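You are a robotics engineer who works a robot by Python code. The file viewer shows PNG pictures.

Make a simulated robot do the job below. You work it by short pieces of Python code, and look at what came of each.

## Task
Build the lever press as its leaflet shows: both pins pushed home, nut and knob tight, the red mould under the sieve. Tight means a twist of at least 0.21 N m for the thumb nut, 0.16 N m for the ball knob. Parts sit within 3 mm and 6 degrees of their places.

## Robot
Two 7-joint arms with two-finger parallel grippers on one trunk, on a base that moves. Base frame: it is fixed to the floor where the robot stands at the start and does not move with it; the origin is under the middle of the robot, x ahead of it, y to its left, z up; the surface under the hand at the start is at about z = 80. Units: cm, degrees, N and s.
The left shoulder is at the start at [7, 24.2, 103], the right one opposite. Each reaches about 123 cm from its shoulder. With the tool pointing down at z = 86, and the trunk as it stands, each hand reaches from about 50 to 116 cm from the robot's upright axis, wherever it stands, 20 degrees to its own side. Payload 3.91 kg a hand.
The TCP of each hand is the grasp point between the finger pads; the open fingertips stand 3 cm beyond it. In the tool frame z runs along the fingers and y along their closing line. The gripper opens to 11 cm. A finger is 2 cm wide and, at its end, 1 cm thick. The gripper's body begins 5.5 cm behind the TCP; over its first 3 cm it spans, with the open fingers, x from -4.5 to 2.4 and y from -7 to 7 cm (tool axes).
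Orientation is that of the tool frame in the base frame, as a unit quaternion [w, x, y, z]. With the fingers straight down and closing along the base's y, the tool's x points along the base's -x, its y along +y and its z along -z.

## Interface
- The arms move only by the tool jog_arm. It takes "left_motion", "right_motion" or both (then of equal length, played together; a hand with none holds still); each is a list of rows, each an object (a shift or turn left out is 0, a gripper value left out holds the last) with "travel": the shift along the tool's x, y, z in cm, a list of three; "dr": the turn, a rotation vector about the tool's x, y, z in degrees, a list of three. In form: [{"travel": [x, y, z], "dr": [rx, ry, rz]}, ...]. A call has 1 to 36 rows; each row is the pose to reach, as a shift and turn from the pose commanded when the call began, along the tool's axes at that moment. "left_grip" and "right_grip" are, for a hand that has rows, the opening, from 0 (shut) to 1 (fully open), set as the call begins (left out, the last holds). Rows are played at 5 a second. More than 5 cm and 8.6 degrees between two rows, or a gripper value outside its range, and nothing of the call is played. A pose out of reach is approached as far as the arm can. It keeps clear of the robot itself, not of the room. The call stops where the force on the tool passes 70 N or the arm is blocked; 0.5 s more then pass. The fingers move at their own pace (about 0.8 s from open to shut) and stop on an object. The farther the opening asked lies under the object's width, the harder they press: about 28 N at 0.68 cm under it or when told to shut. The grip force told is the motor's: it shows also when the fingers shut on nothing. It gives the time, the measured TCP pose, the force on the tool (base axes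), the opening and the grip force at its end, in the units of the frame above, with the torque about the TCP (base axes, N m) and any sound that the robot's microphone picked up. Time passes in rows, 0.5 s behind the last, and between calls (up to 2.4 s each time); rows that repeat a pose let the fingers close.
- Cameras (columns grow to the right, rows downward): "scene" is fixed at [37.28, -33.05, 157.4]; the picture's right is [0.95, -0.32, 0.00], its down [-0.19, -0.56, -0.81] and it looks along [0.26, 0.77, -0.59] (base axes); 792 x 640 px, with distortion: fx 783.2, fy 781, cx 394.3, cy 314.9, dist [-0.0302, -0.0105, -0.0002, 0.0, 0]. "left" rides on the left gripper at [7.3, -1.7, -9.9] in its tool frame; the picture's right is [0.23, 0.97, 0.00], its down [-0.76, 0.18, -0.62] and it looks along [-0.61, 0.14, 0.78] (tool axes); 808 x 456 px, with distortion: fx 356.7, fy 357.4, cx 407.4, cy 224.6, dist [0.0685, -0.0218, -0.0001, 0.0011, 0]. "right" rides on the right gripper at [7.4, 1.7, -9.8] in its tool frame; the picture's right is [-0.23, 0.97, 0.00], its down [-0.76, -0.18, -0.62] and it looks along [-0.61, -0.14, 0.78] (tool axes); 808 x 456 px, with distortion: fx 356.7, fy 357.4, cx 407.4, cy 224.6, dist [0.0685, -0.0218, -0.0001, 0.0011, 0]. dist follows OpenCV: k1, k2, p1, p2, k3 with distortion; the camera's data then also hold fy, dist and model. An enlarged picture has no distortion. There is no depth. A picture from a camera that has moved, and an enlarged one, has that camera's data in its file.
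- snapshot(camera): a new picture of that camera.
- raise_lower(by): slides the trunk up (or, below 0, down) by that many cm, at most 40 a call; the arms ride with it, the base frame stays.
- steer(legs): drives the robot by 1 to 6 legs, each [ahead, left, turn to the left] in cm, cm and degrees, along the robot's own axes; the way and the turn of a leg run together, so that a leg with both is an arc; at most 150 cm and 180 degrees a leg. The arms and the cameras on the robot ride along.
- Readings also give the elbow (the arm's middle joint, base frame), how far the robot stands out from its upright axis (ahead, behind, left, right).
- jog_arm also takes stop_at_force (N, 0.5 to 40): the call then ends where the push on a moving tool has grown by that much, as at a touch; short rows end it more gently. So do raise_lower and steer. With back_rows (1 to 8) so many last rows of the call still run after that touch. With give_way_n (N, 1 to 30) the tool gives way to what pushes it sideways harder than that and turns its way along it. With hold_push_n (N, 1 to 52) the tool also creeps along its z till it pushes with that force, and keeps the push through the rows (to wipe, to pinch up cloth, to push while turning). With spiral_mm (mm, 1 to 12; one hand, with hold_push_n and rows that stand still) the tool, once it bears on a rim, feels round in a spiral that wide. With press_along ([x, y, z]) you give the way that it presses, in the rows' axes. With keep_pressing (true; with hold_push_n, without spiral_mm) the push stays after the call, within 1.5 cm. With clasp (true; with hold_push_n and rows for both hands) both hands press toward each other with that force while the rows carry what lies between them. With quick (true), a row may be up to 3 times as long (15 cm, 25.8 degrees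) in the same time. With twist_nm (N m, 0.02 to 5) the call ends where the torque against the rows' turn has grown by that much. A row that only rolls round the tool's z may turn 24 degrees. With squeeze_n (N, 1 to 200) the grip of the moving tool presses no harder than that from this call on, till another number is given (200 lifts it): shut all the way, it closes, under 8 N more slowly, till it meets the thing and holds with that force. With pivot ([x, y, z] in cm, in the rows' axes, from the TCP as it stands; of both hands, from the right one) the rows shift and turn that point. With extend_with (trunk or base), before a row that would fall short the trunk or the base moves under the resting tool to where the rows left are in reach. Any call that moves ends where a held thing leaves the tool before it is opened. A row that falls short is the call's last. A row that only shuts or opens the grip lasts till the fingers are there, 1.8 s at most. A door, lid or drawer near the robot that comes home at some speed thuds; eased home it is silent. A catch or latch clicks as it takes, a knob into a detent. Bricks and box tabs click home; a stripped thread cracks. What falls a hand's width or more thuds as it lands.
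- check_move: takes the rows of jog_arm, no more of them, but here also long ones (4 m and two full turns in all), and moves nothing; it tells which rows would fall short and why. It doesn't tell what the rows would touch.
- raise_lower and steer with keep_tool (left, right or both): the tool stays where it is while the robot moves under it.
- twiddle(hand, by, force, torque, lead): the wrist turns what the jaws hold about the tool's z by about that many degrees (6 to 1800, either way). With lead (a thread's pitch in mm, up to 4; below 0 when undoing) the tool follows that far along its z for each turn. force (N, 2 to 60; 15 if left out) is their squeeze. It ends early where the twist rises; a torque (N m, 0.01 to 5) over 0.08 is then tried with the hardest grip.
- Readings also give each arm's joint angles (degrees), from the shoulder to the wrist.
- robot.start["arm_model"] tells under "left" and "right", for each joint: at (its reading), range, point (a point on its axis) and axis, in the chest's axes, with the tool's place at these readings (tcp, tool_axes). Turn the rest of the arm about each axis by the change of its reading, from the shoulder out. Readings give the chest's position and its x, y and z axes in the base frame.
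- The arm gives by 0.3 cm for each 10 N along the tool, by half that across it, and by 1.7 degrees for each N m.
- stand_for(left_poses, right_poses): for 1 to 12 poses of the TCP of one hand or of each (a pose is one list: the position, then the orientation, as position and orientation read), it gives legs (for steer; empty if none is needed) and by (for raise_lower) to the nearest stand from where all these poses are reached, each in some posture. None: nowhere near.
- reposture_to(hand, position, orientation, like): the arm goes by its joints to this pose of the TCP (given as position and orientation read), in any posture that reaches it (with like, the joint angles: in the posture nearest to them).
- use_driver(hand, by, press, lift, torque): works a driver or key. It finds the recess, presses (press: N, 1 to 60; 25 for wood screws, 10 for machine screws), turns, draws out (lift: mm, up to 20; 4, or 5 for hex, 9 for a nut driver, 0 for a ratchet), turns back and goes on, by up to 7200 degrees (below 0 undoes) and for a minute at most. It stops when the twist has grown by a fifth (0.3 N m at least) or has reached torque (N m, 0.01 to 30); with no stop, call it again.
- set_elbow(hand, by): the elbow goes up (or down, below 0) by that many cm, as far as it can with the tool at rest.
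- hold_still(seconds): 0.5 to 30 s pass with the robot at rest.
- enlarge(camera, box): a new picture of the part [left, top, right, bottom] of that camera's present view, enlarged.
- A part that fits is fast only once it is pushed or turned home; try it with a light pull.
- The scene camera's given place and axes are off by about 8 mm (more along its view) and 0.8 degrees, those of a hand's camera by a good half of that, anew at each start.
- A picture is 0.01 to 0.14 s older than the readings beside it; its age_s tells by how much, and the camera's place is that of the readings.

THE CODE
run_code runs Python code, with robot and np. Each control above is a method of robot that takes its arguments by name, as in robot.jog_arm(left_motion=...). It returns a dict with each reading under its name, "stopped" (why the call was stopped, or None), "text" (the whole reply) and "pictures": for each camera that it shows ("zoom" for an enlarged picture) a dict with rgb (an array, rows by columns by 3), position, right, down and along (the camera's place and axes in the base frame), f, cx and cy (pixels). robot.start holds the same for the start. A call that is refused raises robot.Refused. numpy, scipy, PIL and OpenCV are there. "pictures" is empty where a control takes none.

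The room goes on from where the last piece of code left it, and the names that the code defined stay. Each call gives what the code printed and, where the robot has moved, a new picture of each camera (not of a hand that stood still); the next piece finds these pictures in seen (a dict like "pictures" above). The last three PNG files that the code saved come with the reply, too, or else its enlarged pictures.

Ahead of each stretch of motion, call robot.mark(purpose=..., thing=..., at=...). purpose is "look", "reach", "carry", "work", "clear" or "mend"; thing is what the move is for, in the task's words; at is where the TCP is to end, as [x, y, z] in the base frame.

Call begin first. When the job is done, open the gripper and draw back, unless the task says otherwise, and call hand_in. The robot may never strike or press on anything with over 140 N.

Request:
begin()

```text
The code runs in /workdir/runs/start0.
time_s: 0.0
left_position: [58.32, 60.96, 115.39]
left_orientation: [0.0, -0.001, 1.0, -0.001]
left_ft_force: [0.7, 1.0, -0.1]
left_moment: [0.03, 0.0, -0.02]
left_opening: 11.04
left_finger_force: 0.2
left_joint angles: [2.3, 114.2, 13.8, 104.3, 117.4, -98.1, 18.8]
left_elbow: [9.56, 73.28, 126.14]
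right_position: [75.0, 0.82, 111.05]
right_orientation: [-0.001, 0.0, 1.0, 0.0]
right_ft_force: [0.3, -0.5, 0.2]
right_moment: [0.01, -0.01, 0.0]
right_opening: 11.02
right_finger_force: 0.1
right_joint angles: [94.8, 22.4, -65.8, 93.9, -83.6, 115.3, -106.2]
right_elbow: [58.02, -41.69, 108.78]
trunk travel left (down, up): [-47.5, 46.5]
robot x, y, heading: [-0.12, -0.05, -0.2]
stands out: [80.6, 27.0, 82.9, 50.5]
chest position: [0.8, 0.37, 102.86]
chest axes: [[1.0, 0.0, -0.0082], [0.0, 1.0, -0.0036], [0.0082, 0.0036, 1.0]]
at 0 s; pictures: scene, right, left
```

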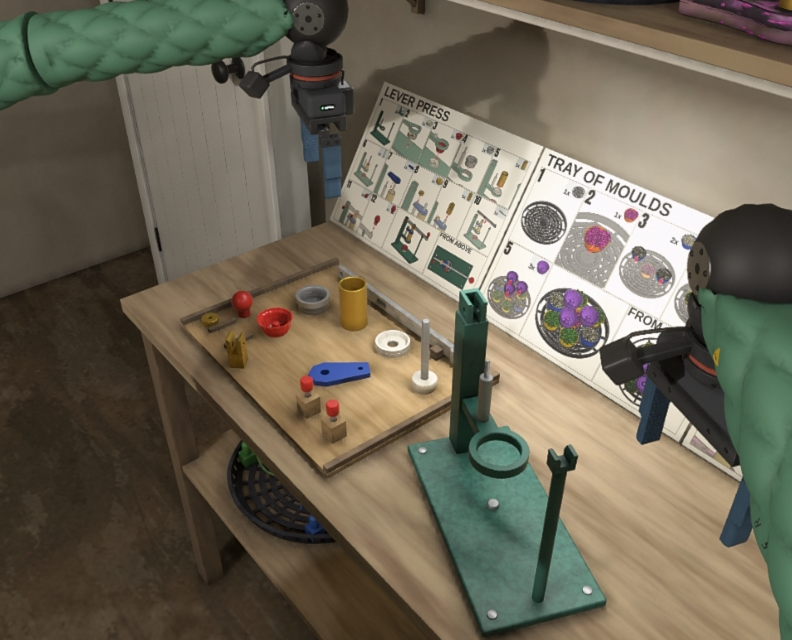

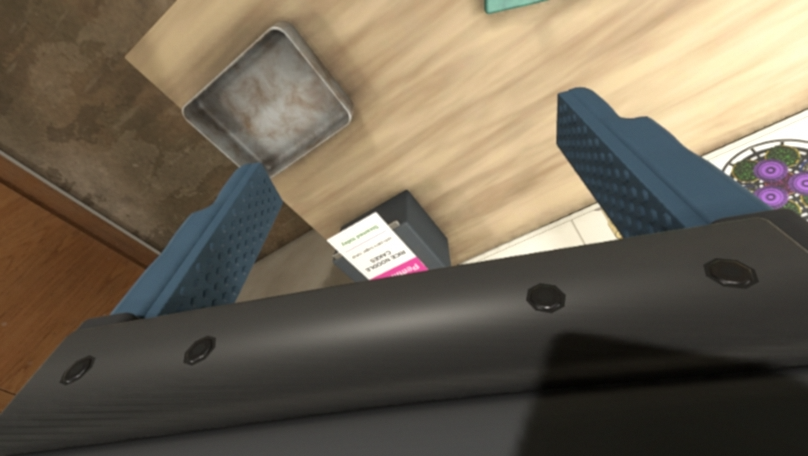

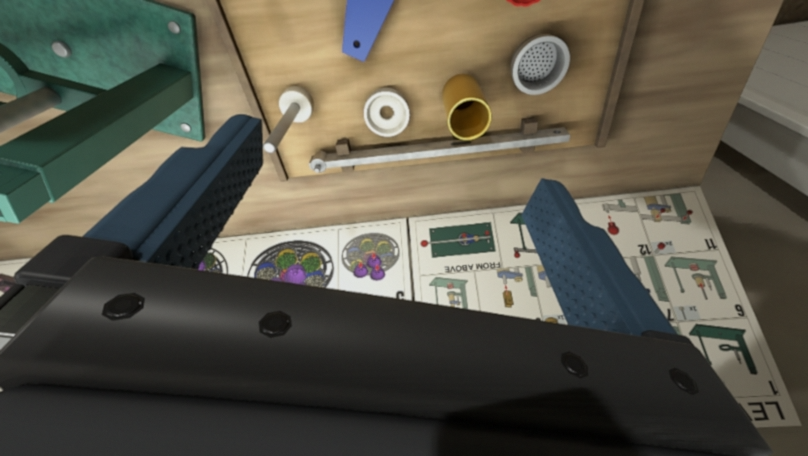

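```python
from PIL import Image
import cv2, json
print(robot.start.keys())
for k,v in robot.start['pictures'].items():
    print(k, {kk:(vv if kk!='rgb' else vv.shape) for kk,vv in v.items()})
print(robot.start['arm_model'])
def zoom(cam, box, name=None):
    r = robot.enlarge(camera=cam, box=box)
    p = r['pictures']['zoom']
    if name: Image.fromarray(p['rgb']).save(name)
    return p
z1=zoom('scene',[325,75,555,300],'z1.png')
print(z1['rgb'].shape, {kk:vv for kk,vv in z1.items() if kk!='rgb'})
z2=zoom('scene',[170,240,510,490],'z2.png')
z3=zoom('scene',[390,270,630,640],'z3.png')
```

```text
dict_keys(['stopped', 'text', 'time_s', 'left_position', 'left_orientation', 'left_ft_force', 'left_moment', 'left_opening', 'left_finger_force', 'left_joint angles', 'left_elbow', 'right_position', 'right_orientation', 'right_ft_force', 'right_moment', 'right_opening', 'right_finger_force', 'right_joint angles', 'right_elbow', 'trunk travel left (down, up)', 'robot x, y, heading', 'stands out', 'chest position', 'chest axes', 'pictures', 'arm_model'])
scene {'position': array([ 37.28, -33.05, 157.4 ]), 'right': array([ 0.9469, -0.3214,  0.    ]), 'down': array([-0.1891, -0.5572, -0.8086]), 'along': array([ 0.2599,  0.7657, -0.5884]), 'f': 783.2, 'cx': 394.3, 'cy': 314.9, 'fy': 781.0, 'dist': array([-0.0302, -0.0105, -0.0002,  0.    ,  0.    ]), 'model': 'radial', 'age_s': 0.07, 'rgb': (640, 792, 3)}
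right {'position': array([ 67.5 ,   2.77, 120.85]), 'right': array([ 0.2264,  0.974 , -0.0019]), 'down': array([ 0.7628, -0.1761,  0.6222]), 'along': array([ 0.6057, -0.1423, -0.7829]), 'f': 356.7, 'cx': 407.4, 'cy': 224.6, 'fy': 357.4, 'dist': array([ 0.0685, -0.0218, -0.0001,  0.0011,  0.    ]), 'model': 'radial', 'age_s': 0.032, 'rgb': (456, 808, 3)}
left {'position': array([ 50.94,  59.27, 125.33]), 'right': array([-2.266e-01,  9.739e-01, -7.000e-04]), 'down': array([0.7621, 0.1777, 0.6227]), 'along': array([ 0.6066,  0.1406, -0.7825]), 'f': 356.7, 'cx': 407.4, 'cy': 224.6, 'fy': 357.4, 'dist': array([ 0.0685, -0.0218, -0.0001,  0.0011,  0.    ]), 'model': 'radial', 'age_s': 0.026, 'rgb': (456, 808, 3)}
{'left': {'at': [2.31, 114.2, 13.76, 104.32, 117.43, -98.09, 18.81], 'range': [[-66.0, 170.0], [-23.0, 147.0], [-147.0, 147.0], [2.0, 144.0], [-164.0, 164.0], [-115.0, 115.0], [-172.0, 172.0]], 'point': [[6.16, 15.21, 0.18], [6.16, 23.88, 0.21], [5.83, 38.65, 6.91], [8.64, 72.76, 23.51], [24.38, 70.82, 27.68], [56.11, 59.94, 32.89], [56.2, 59.97, 27.39]], 'axis': [[0.0, -1.0, -0.0036], [0.9988, -0.0001, 0.0485], [0.0199, -0.9106, -0.4127], [0.2806, 0.4013, -0.8719], [-0.9347, 0.3206, -0.1532], [-0.3228, -0.9464, -0.0112], [-0.0156, -0.0065, 0.9999]], 'slides': [False, False, False, False, False, False, False], 'tcp': [56.41, 60.06, 13.89], 'tool_axes': [[-0.9999, 0.0005, -0.0156], [0.0004, 1.0, 0.0065], [0.0156, 0.0065, -0.9999]]}, 'right': {'at': [94.84, 22.38, -65.85, 93.88, -83.57, 115.27, -106.16], 'range': [[-66.0, 170.0], [-23.0, 147.0], [-147.0, 147.0], [2.0, 144.0], [-164.0, 164.0], [-115.0, 115.0], [-172.0, 172.0]], 'point': [[6.16, -15.96, 0.07], [6.16, -24.62, 0.04], [21.1, -30.81, 1.4], [57.09, -42.11, 6.23], [64.5, -29.47, 13.62], [72.82, -0.08, 28.42], [72.9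, -0.04, 22.92]], 'axis': [[0.0, -1.0, -0.0036], [0.0925, 0.0036, -0.9957], [0.9207, -0.3811, 0.0842], [-0.2396, -0.3816, 0.8927], [0.2451, 0.866, 0.4359], [-0.9604, 0.2785, -0.0132], [0.0154, 0.006, -0.9999]], 'slides': [False, False, False, False, False, False, False], 'tcp': [73.11, 0.04, 9.42], 'tool_axes': [[-0.9999, 0.0001, -0.0154], [0.0, 1.0, 0.006], [0.0154, 0.006, -0.9999]]}}
(639, 792, 3) {'position': array([ 37.28, -33.05, 157.4 ]), 'right': array([ 0.9469, -0.3214,  0.    ]), 'down': array([-0.1891, -0.5572, -0.8086]), 'along': array([ 0.2599,  0.7657, -0.5884]), 'f': 2207.7, 'cx': 266.4, 'cy': 680.8, 'age_s': 0.07}
at 0 s; pictures: z1.png, z2.png, z3.png
```

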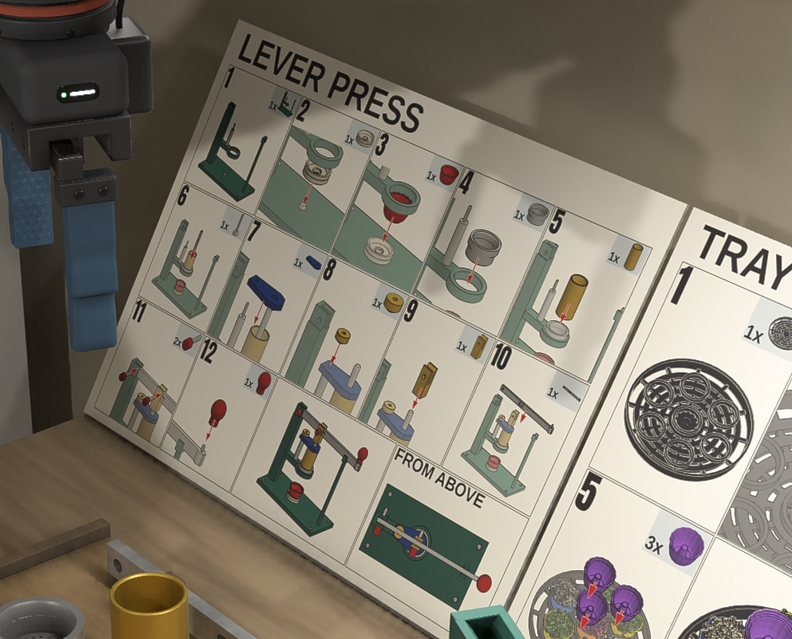

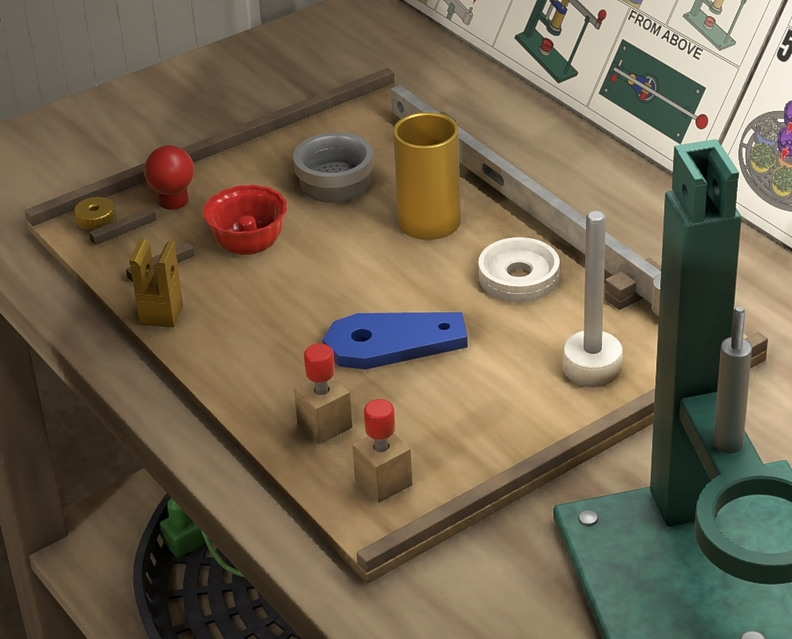

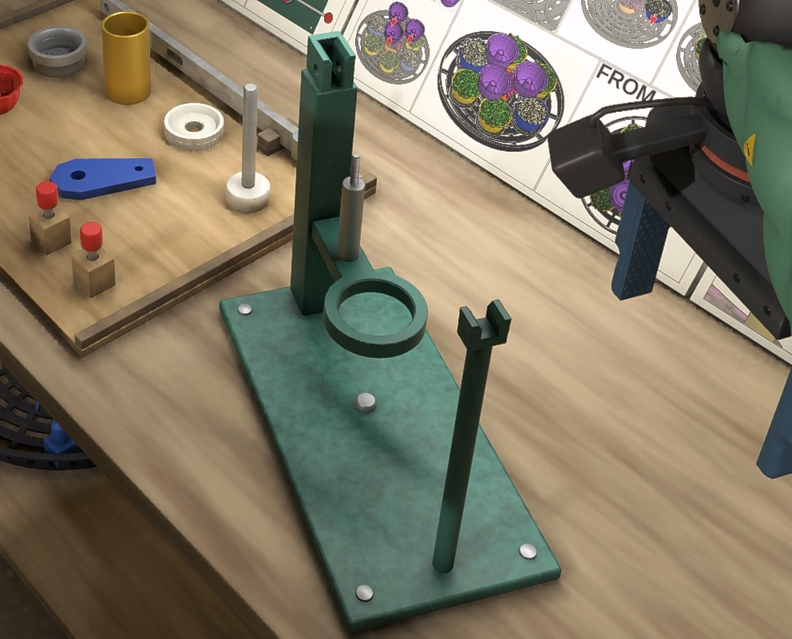

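```python
a=zoom('scene',[355,95,465,185],'a.png')
b=zoom('scene',[430,125,540,215],'b.png')
c=zoom('scene',[335,150,445,240],'c.png')
```

```text
at 0 s; pictures: a.png, b.png, c.png
```

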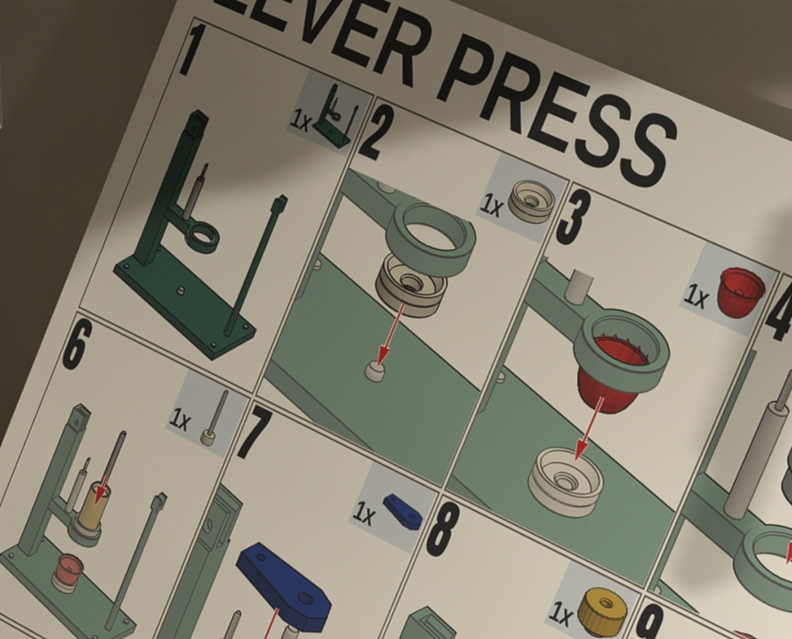

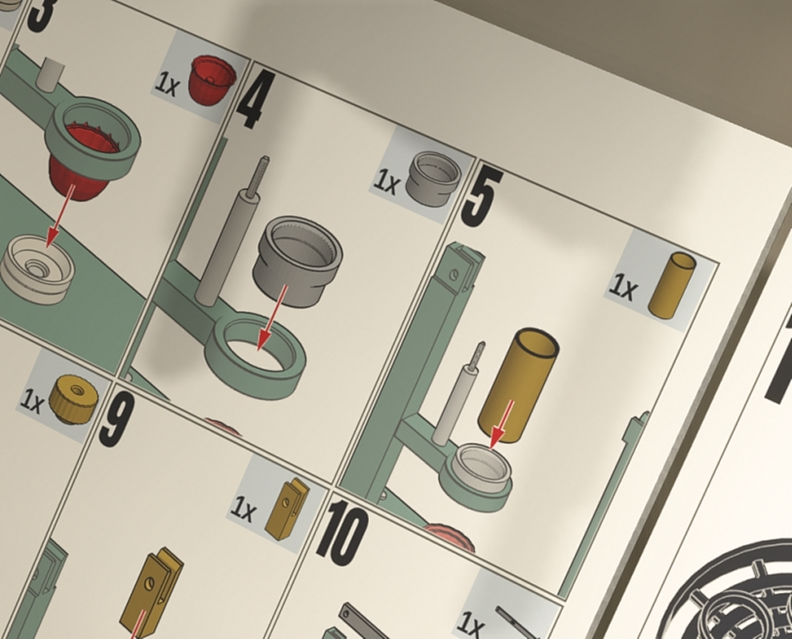

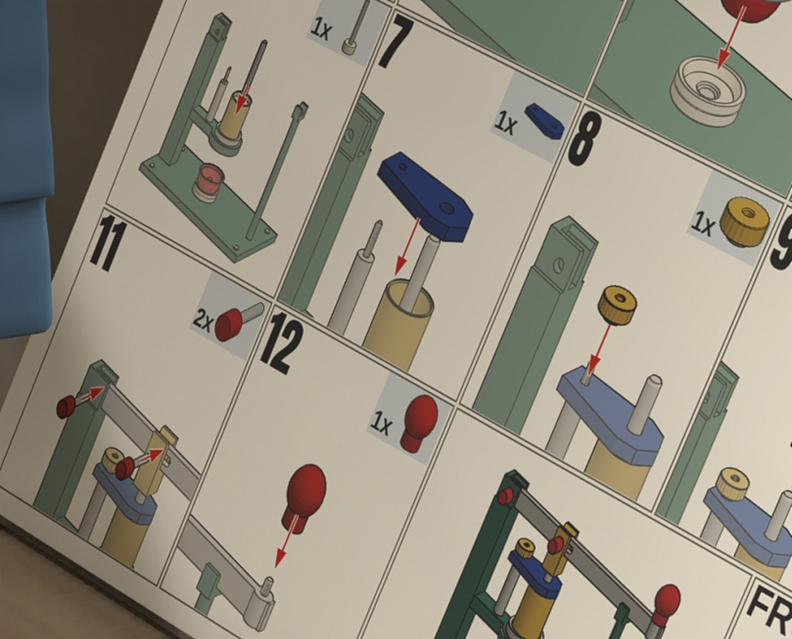

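```python
a=zoom('scene',[410,175,520,265],'a.png')
b=zoom('scene',[385,205,495,295],'b.png')
c=zoom('left',[410,170,810,440],'c.png')
```

```text
Traceback (most recent call last):
  File "code3", line 4, in <module>
    c=zoom('left',[410,170,810,440],'c.png')
  File "code1", line 9, in zoom
    r = robot.enlarge(camera=cam, box=box)
Refused: 810 is not a number from 0 to 808
at 0 s; pictures: a.png, b.png
```

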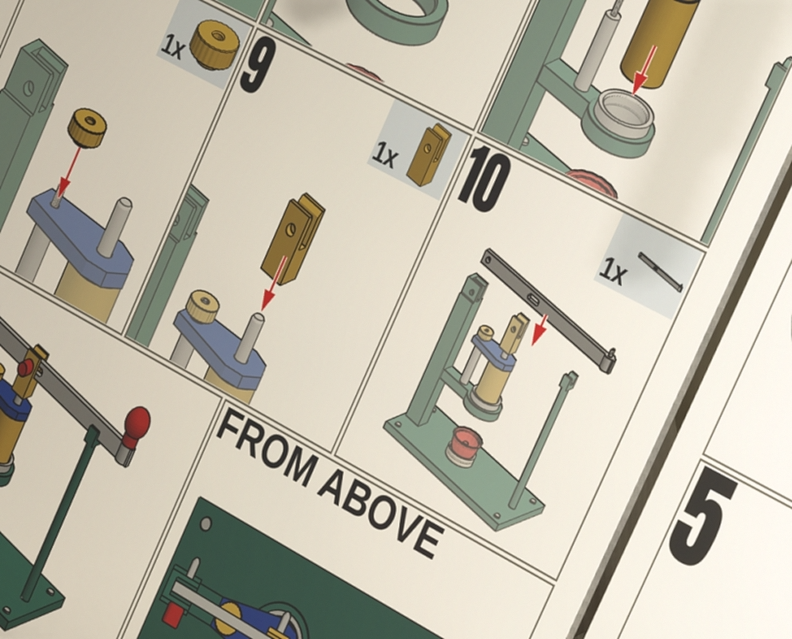

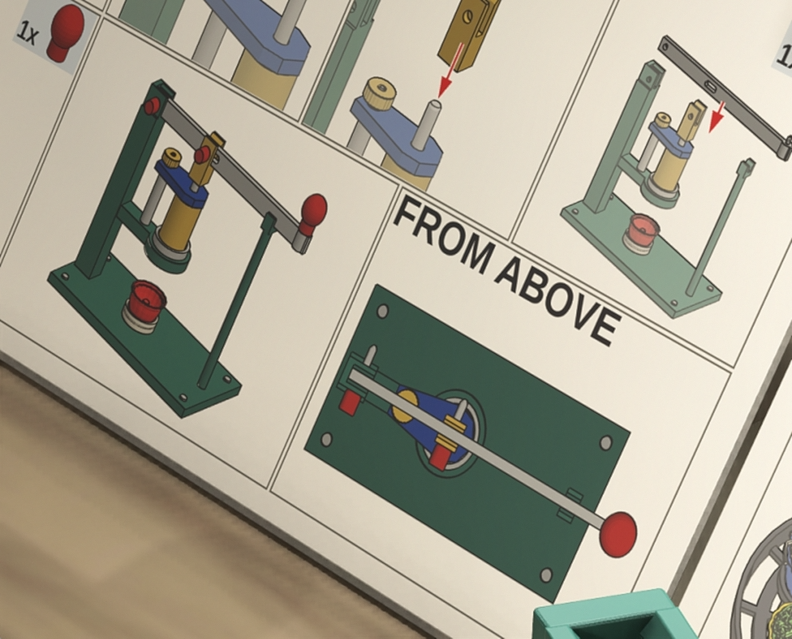

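```python
Z={}
Z['s1']=zoom('scene',[185,270,315,375],'a.png')
Z['s2']=zoom('scene',[280,255,410,360],'b.png')
Z['s3']=zoom('scene',[275,345,405,450],'c.png')
for k in Z: print(k,{kk:vv for kk,vv in Z[k].items() if kk in('f','cx','cy')})
```

```text
s1 {'f': 4741.0, 'cx': 1270.9, 'cy': 272.9}
s2 {'f': 4748.5, 'cx': 695.1, 'cy': 364.1}
s3 {'f': 4741.0, 'cx': 725.1, 'cy': -182.9}
at 0 s; pictures: a.png, b.png, c.png
```

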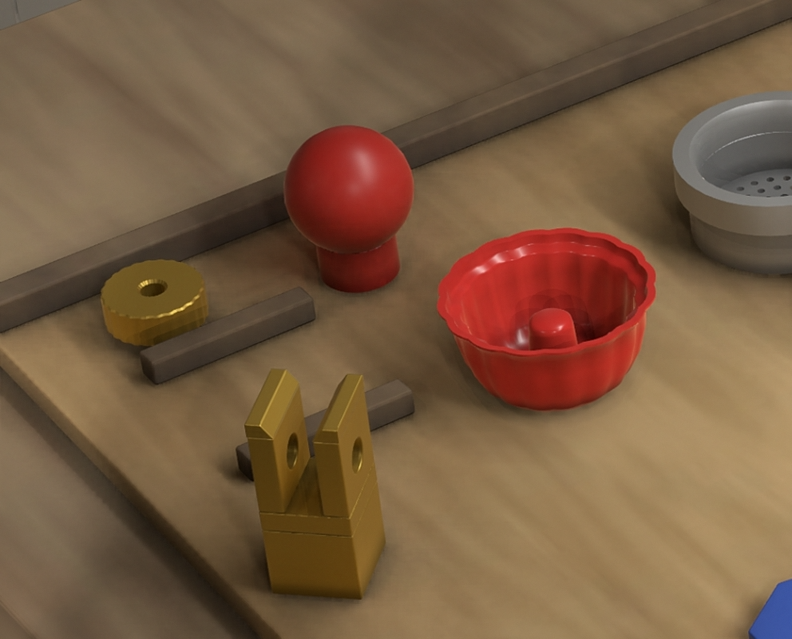

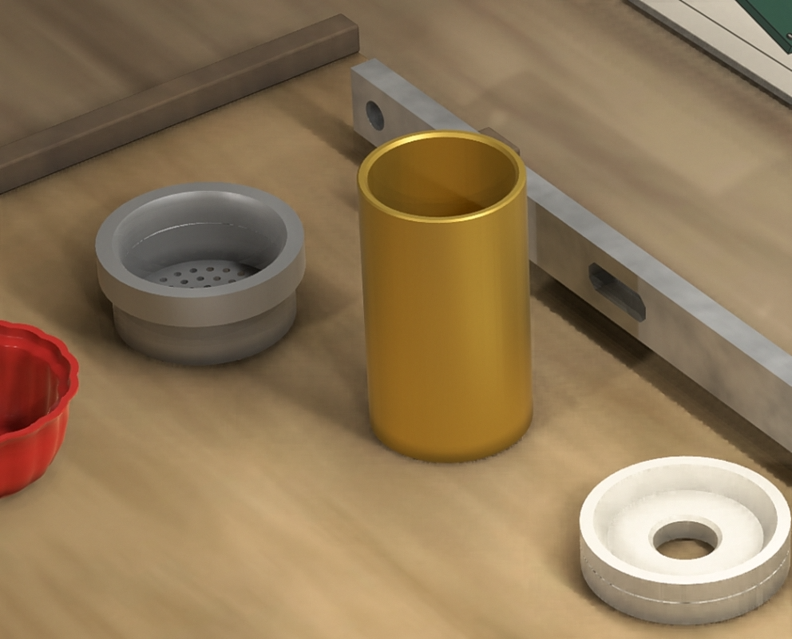

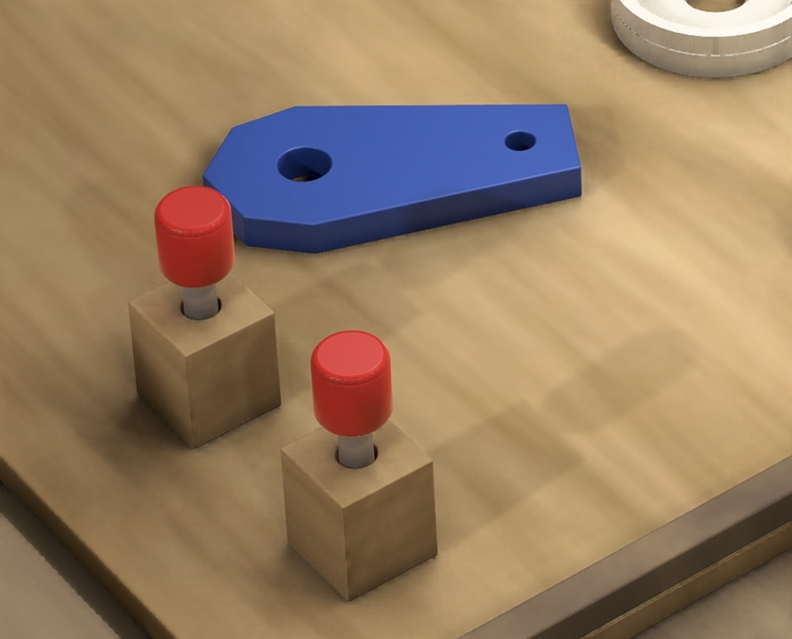

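```python
Z['s4']=zoom('scene',[365,295,495,400],'a.png')
Z['s5']=zoom('scene',[410,275,550,388],'b.png')
Z['s6']=zoom('scene',[405,380,595,533],'c.png')
for k in Z: print(k,{kk:vv for kk,vv in Z[k].items() if kk in('f','cx','cy')})
```

```text
s1 {'f': 4741.0, 'cx': 1270.9, 'cy': 272.9}
s2 {'f': 4748.5, 'cx': 695.1, 'cy': 364.1}
s3 {'f': 4741.0, 'cx': 725.1, 'cy': -182.9}
s4 {'f': 4744.7, 'cx': 179.4, 'cy': 120.9}
s5 {'f': 4410.5, 'cx': -87.4, 'cy': 225.3}
s6 {'f': 3239.0, 'cx': -43.2, 'cy': -270.3}
at 0 s; pictures: a.png, b.png, c.png
```

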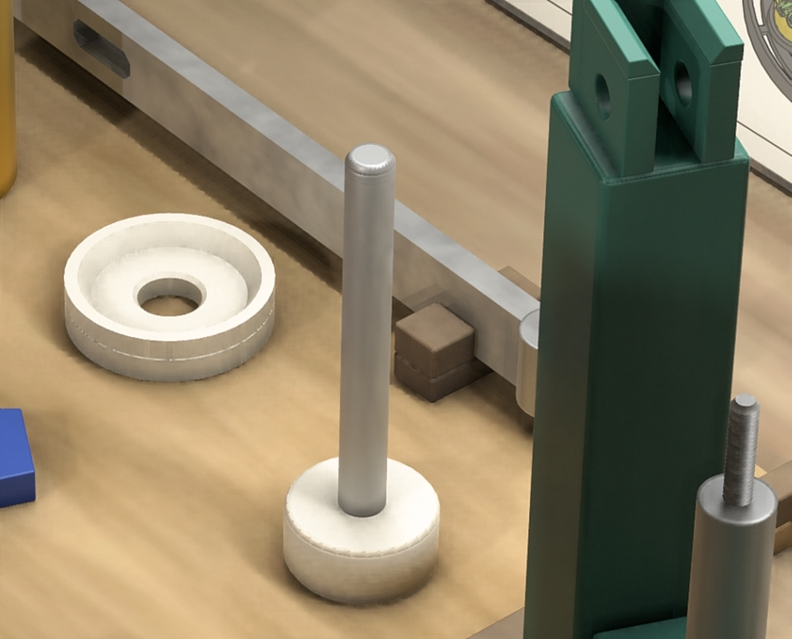

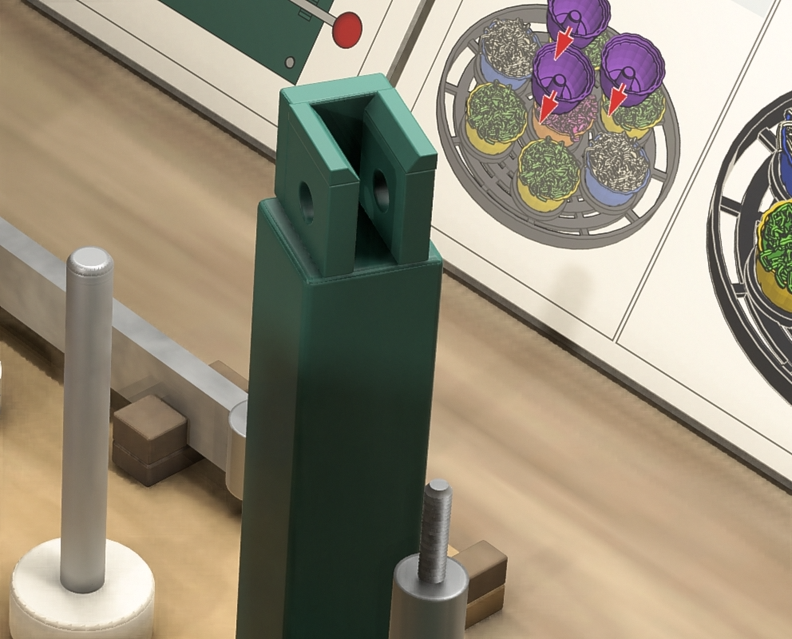

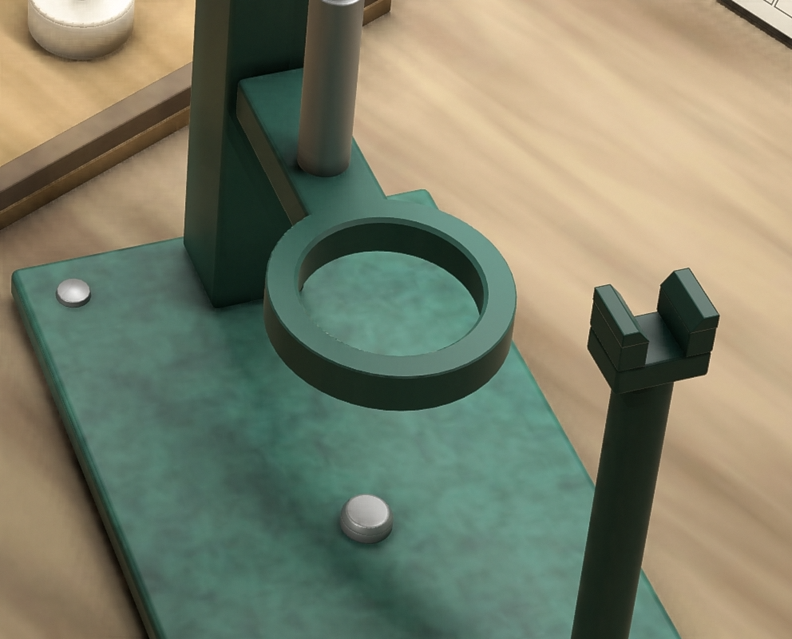

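```python
Z['l1']=zoom('left',[240,0,460,190],'a.png')
Z['l2']=zoom('left',[420,0,660,170],'b.png')
Z['l3']=zoom('left',[0,0,260,230],'c.png')
for k in Z: print(k,{kk:vv for kk,vv in Z[k].items() if kk in('f','cx','cy')}, Z[k]['rgb'].shape)
```

```text
s1 {'f': 4741.0, 'cx': 1270.9, 'cy': 272.9} (639, 792, 3)
s2 {'f': 4748.5, 'cx': 695.1, 'cy': 364.1} (639, 792, 3)
s3 {'f': 4741.0, 'cx': 725.1, 'cy': -182.9} (639, 792, 3)
s4 {'f': 4744.7, 'cx': 179.4, 'cy': 120.9} (639, 792, 3)
s5 {'f': 4410.5, 'cx': -87.4, 'cy': 225.3} (639, 792, 3)
s6 {'f': 3239.0, 'cx': -43.2, 'cy': -270.3} (639, 792, 3)
l1 {'f': 878.5, 'cx': 542.9, 'cy': 539.0} (455, 808, 3)
l2 {'f': 977.3, 'cx': 51.5, 'cy': 600.1} (455, 808, 3)
l3 {'f': 728.0, 'cx': 825.6, 'cy': 444.2} (455, 808, 3)
at 0 s; pictures: a.png, b.png, c.png
```

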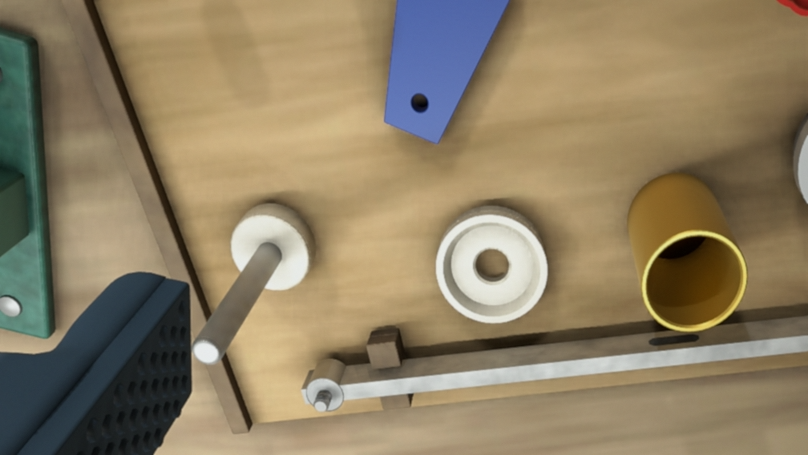

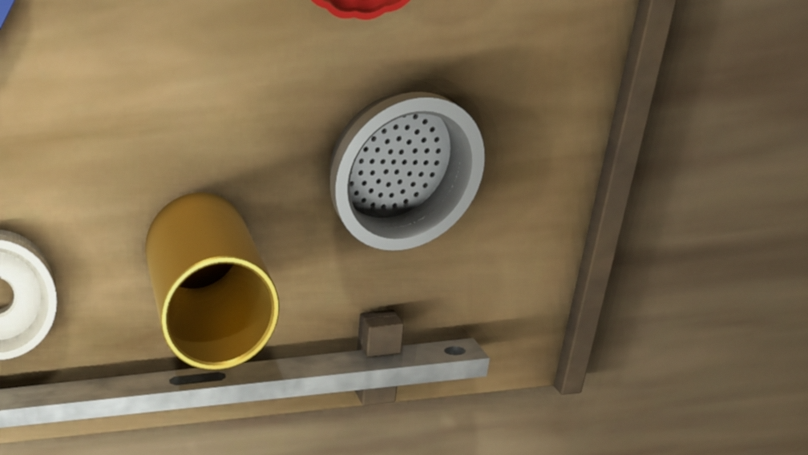

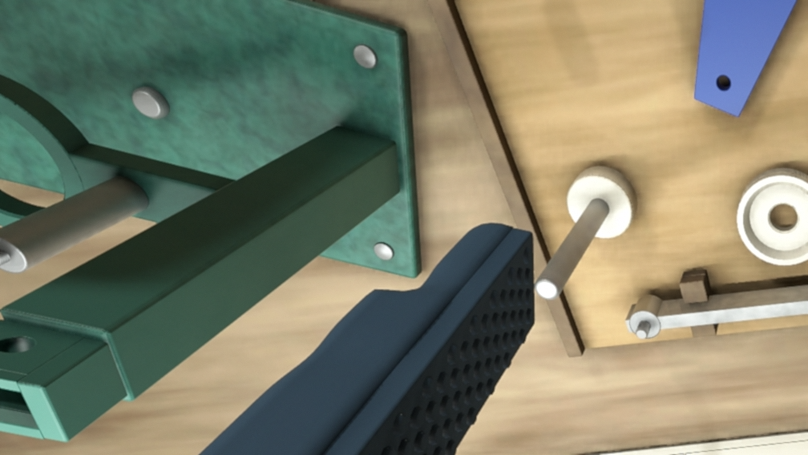

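```python
from scipy.spatial.transform import Rotation as Rot
from scipy.optimize import least_squares
np.set_printoptions(precision=2, suppress=True, linewidth=160)
def ray(p,u,v):
    if 'dist' in p and p.get('dist') is not None:
        K=np.array([[p['f'],0,p['cx']],[0,p.get('fy',p['f']),p['cy']],[0,0,1]])
        x,y=cv2.undistortPoints(np.array([[[u,v]]],float),K,np.array(p['dist'],float))[0,0]
    else:
        x=(u-p['cx'])/p['f']; y=(v-p['cy'])/p.get('fy',p['f'])
    d=x*np.array(p['right'])+y*np.array(p['down'])+np.array(p['along'])
    return np.array(p['position'],float), d/np.linalg.norm(d)
def proj(p,X):
    X=np.atleast_2d(X)-np.array(p['position'])
    c=np.stack([X@p['right'],X@p['down'],X@p['along']],1)
    x=c[:,0]/c[:,2]; y=c[:,1]/c[:,2]
    if p.get('dist') is not None:
        k1,k2,p1,p2,k3=p['dist']; r2=x*x+y*y; q=1+k1*r2+k2*r2*r2
        x,y=x*q+2*p1*x*y+p2*(r2+2*x*x), y*q+p1*(r2+2*y*y)+2*p2*x*y
    return np.stack([p['f']*x+p['cx'],p.get('fy',p['f'])*y+p['cy']],1)
def atz(p,u,v,z):
    o,d=ray(p,u,v); return o+d*(z-o[2])/d[2]
def tri(*obs):
    A=np.zeros((3,3));b=np.zeros(3);rs=[]
    for p,u,v in obs:
        o,d=ray(p,u,v);M=np.eye(3)-np.outer(d,d);A+=M;b+=M@o;rs.append((o,M))
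    X=np.linalg.solve(A,b)
    return X,[round(float(np.linalg.norm(M@(X-o))),2) for o,M in rs]
pts={'saucer_hole':(('s4',172,293),('l1',492,265)),
'saucer_rim':(('s4',170,277),('l1',492,268)),
'plunger_top':(('s4',371,156),('l1',206,351)),
'barrel_top':(('s2',442,176),('l1',694,281)),
'sieve_rim':(('s2',201,240),('l2',411,173)),
'blue_small':(('s3',520,141),('l1',420,103)),
'peg':(('s6',366,511),('l3',147,103)),
'screw':(('s6',73,291),('l3',364,57)),
'lever_hole':(('s2',375,115),('l2',455,351)),
'lever_slot':(('s2',617,292),('l2',198,378)),
'col_hole':(('s5',307,202),('l3',14,345)),
}
for k,v in pts.items():
    print(k,*tri(*[(Z[a],u,w) for a,u,w in v]))
```

```text
saucer_hole [68.81 60.61 79.82] [0.06, 0.06]
saucer_rim [68.76 60.62 80.36] [0.06, 0.06]
plunger_top [70.09 49.42 91.99] [0.14, 0.14]
barrel_top [64.87 69.58 86.43] [0.07, 0.07]
sieve_rim [59.4  77.12 80.57] [0.39, 0.39]
blue_small [61.82 55.8  80.26] [0.14, 0.14]
peg [69.79 24.38 81.26] [0.05, 0.05]
screw [64.81 36.3  80.57] [0.0, 0.0]
lever_hole [66.59 83.54 79.42] [0.1, 0.1]
lever_slot [70.38 71.26 80.31] [0.02, 0.02]
col_hole [ 69.4   35.24 103.69] [0.3, 0.3]
at 0 s; pictures: none, as the robot has not moved
```

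```python
Z['g1']=zoom('scene',[190,0,440,205],'a.png')
Z['g2']=zoom('scene',[540,290,792,560],'b.png')
Z['s7']=zoom('scene',[440,430,700,640],'c.png')
for k in ['g1','g2','s7']: print(k,{kk:vv for kk,vv in Z[k].items() if kk in('f','cx','cy')}, Z[k]['rgb'].shape)
def onvert(p,u,v,xy):
    o,d=ray(p,u,v)
    t=np.dot(np.array(xy)-o[:2],d[:2])/np.dot(d[:2],d[:2]); X=o+t*d
    return X, np.linalg.norm(X[:2]-xy)
print('ring top',onvert(Z['s6'],391,289,[69.79,24.38]))
print('ring bottom',onvert(Z['s6'],389,322,[69.79,24.38]))
```

```text
g1 {'f': 2406.6, 'cx': 641.6, 'cy': 977.4} (639, 792, 3)
g2 {'f': 1825.0, 'cx': -169.8, 'cy': 58.4} (639, 792, 3)
s7 {'f': 2333.7, 'cx': -133.0, 'cy': -344.3} (639, 792, 3)
ring top (array([69.76, 24.4 , 90.63]), np.float64(0.0327452417098888))
ring bottom (array([69.8 , 24.37, 89.31]), np.float64(0.014459288207693866))
at 0 s; pictures: a.png, b.png, c.png
```

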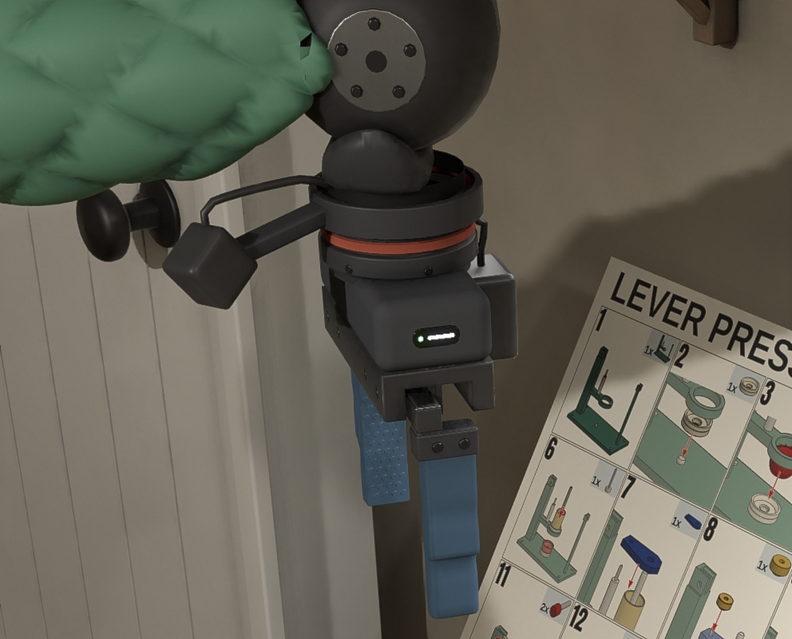

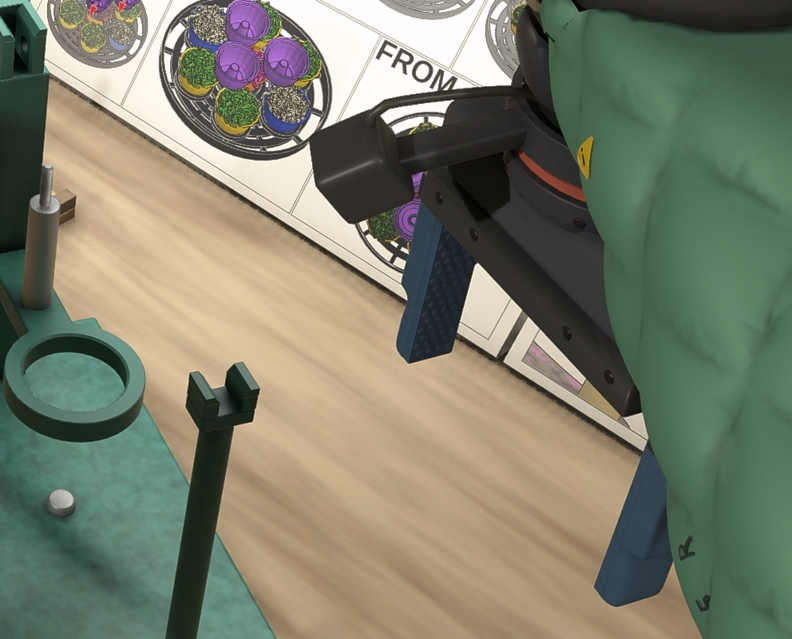

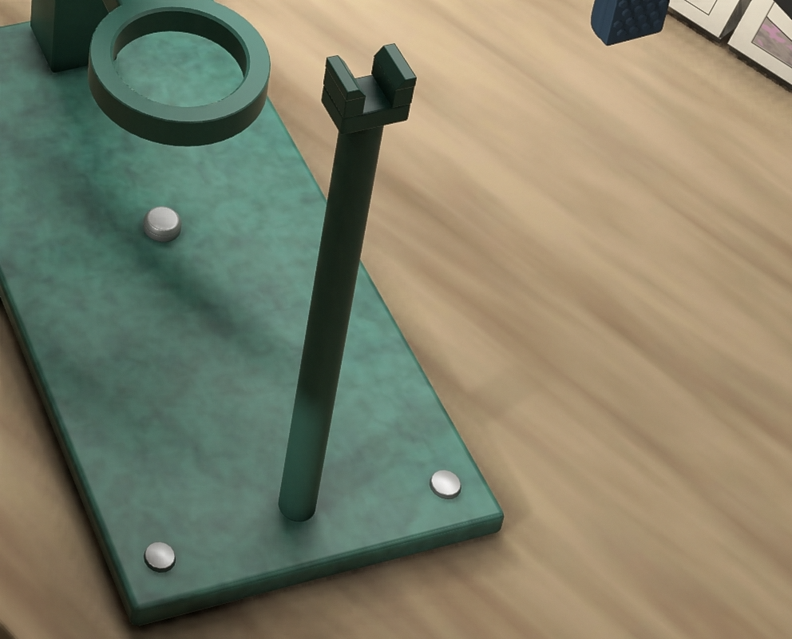

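```python
def aty(p,u,v,y):
    o,d=ray(p,u,v); return o+d*(y-o[1])/d[1]
def atx(p,u,v,x):
    o,d=ray(p,u,v); return o+d*(x-o[0])/d[0]
def q2R(q): return Rot.from_quat([q[1],q[2],q[3],q[0]]).as_matrix()
PL=np.array(robot.start['left_position']);RL=q2R(robot.start['left_orientation'])
g=Z['g1']
def tool(X): return (X-PL)@RL
for n,u,v,y in [('tip L',430,617,-6.5),('tip R',478,613,-6.5),('step',432,561,-6.8),('step R',479,556,-6.8),('finger top L',421,461,-7),('finger top R',477,455,-7),('mount top',416,435,-7),
    ('rail bl',384,421,-6.5),('rail br',494,407,-6.5),('rail tl',382,375,-6.5),('rail tr',494,362,-6.5),('body tl',370,315,-5.5),('body tr',490,300,-5.5),
    ('box br',518,357,-1.5),('box tr',517,275,-1.5),('flange L',323,200,0),('flange R',482,190,0),('cam bottom',228,310,-3),('cam left',163,268,-2.5),('cam top',200,222,-1),('cam right',257,268,-2.5),('wrist R',498,50,0),('wrist c',376,61,-4.5),
    ('far tip L',365,505,5.5),('far tip R',409,501,5.5)]:
    print(n, tool(aty(g,u,v,PL[1]+y)))
print()
zb=80.4
for n,u,v in [('scr1',160,554),('scr2',446,482),('post foot',297,508),('corner1',133,607),('corner2',503,513)]:
    print(n,atz(Z['s7'],u,v,zb+(0.15 if n[:3]=='scr' else 0)))
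for n,u,v in [('scr0',73,291),('corner0',13,271),('corner3',428,190),('col foot near',216,306),('col foot left',184,246)]:
    print(n,atz(Z['s6'],u,v,zb+(0.15 if n[:3]=='scr' else 0)))
```

```text
tip L [ 0.61 -6.49  4.61]
tip R [-1.45 -6.49  4.77]
step [ 0.46 -6.8   1.95]
step R [-1.52 -6.8   2.03]
finger top L [ 0.73 -7.   -2.53]
finger top R [-1.56 -7.01 -2.46]
mount top [ 0.87 -7.01 -3.64]
rail bl [ 2.   -6.5  -4.18]
rail br [-2.47 -6.51 -4.15]
rail tl [ 1.96 -6.51 -6.06]
rail tr [-2.54 -6.52 -6.01]
body tl [ 2.05 -5.51 -8.1 ]
body tr [-2.75 -5.52 -8.13]
box br [-4.94 -1.52 -4.04]
box tr [-5.   -1.53 -7.51]
flange L [  2.43  -0.02 -10.88]
flange R [ -4.08  -0.03 -10.6 ]
cam bottom [ 7.09 -3.   -8.03]
cam left [ 9.32 -2.5  -9.77]
cam top [  7.5   -1.01 -10.87]
cam right [ 5.72 -2.51 -9.36]
wrist R [ -4.94  -0.04 -15.98]
wrist c [  0.96  -4.53 -17.22]
far tip L [0.5  5.51 4.86]
far tip R [-1.55  5.51  4.97]

scr1 [63.42 10.59 80.55]
scr2 [74.87  9.88 80.55]
post foot [69.11 10.78 80.4 ]
corner1 [61.67  9.05 80.4 ]
corner2 [76.28  8.12 80.4 ]
scr0 [64.82 36.32 80.55]
corner0 [63.32 37.93 80.4 ]
corner3 [77.87 36.99 80.4 ]
col foot near [69.04 34.34 80.4 ]
col foot left [69.07 37.19 80.4 ]
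at 0 s; pictures: none, as the robot has not moved
```

```python
Z['f1']=zoom('scene',[280,125,380,205],'a.png')
Z['f2']=zoom('scene',[600,370,700,450],'b.png')
Z['f3']=zoom('scene',[690,475,790,555],'c.png')
```

```text
at 0 s; pictures: a.png, b.png, c.png
```

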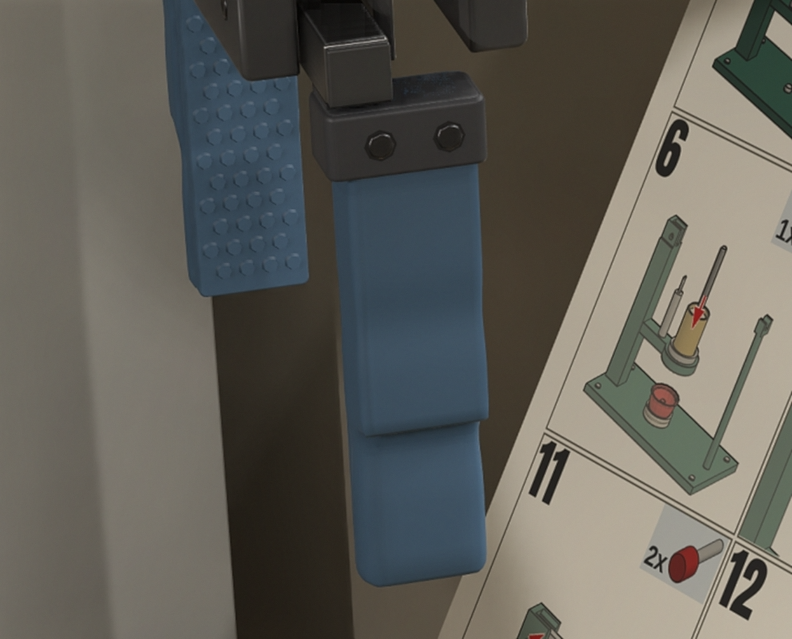

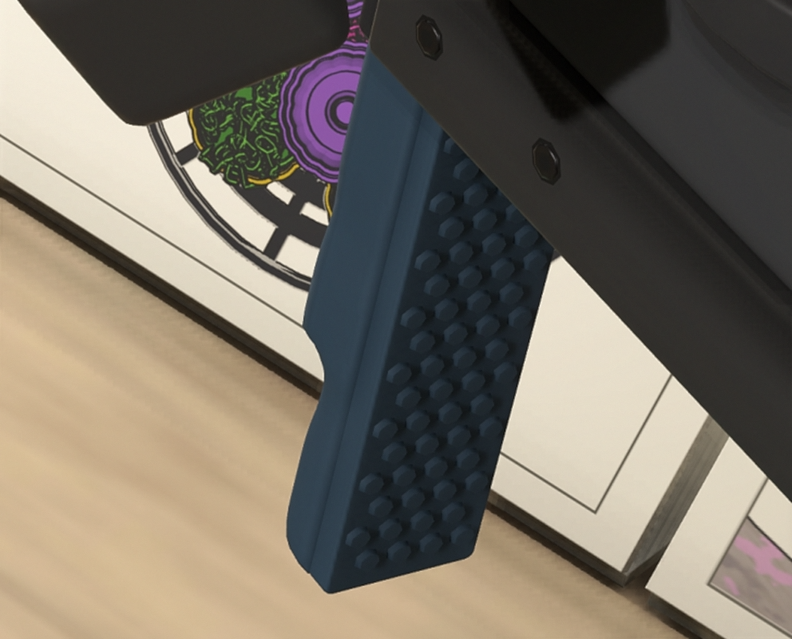

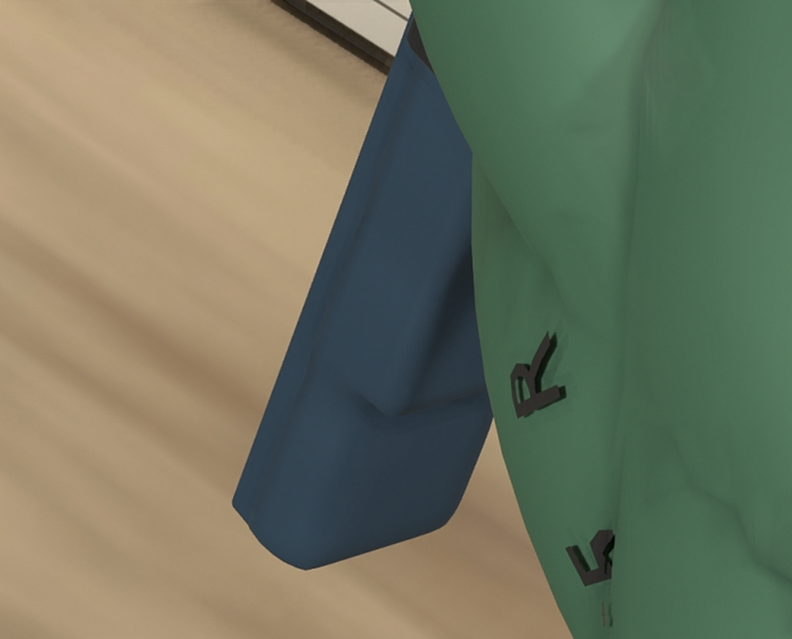

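```python
Z['lf1']=zoom('left',[170,100,330,190],'a.png')
Z['lf2']=zoom('left',[480,165,640,255],'b.png')
Z['rf']=zoom('right',[440,0,680,135],'c.png')
for hand,cam in (('left','lf1'),('left','lf2'),('right','rf')):
    P=np.array(robot.start[hand+'_position']);R=q2R(robot.start[hand+'_orientation'])
    pts_=[P+R@np.array([x,y,3]) for y in (-5.52,5.52) for x in (-1,1)]
    print(cam,proj(Z[cam],pts_).round(0).tolist())
```

```text
lf1 [[493.0, 337.0], [491.0, 105.0], [1765.0, 582.0], [1866.0, 393.0]]
lf2 [[-1053.0, 12.0], [-1055.0, -220.0], [218.0, 256.0], [318.0, 67.0]]
rf [[-504.0, 739.0], [-574.0, 614.0], [351.0, 575.0], [351.0, 420.0]]
at 0 s; pictures: a.png, b.png, c.png
```

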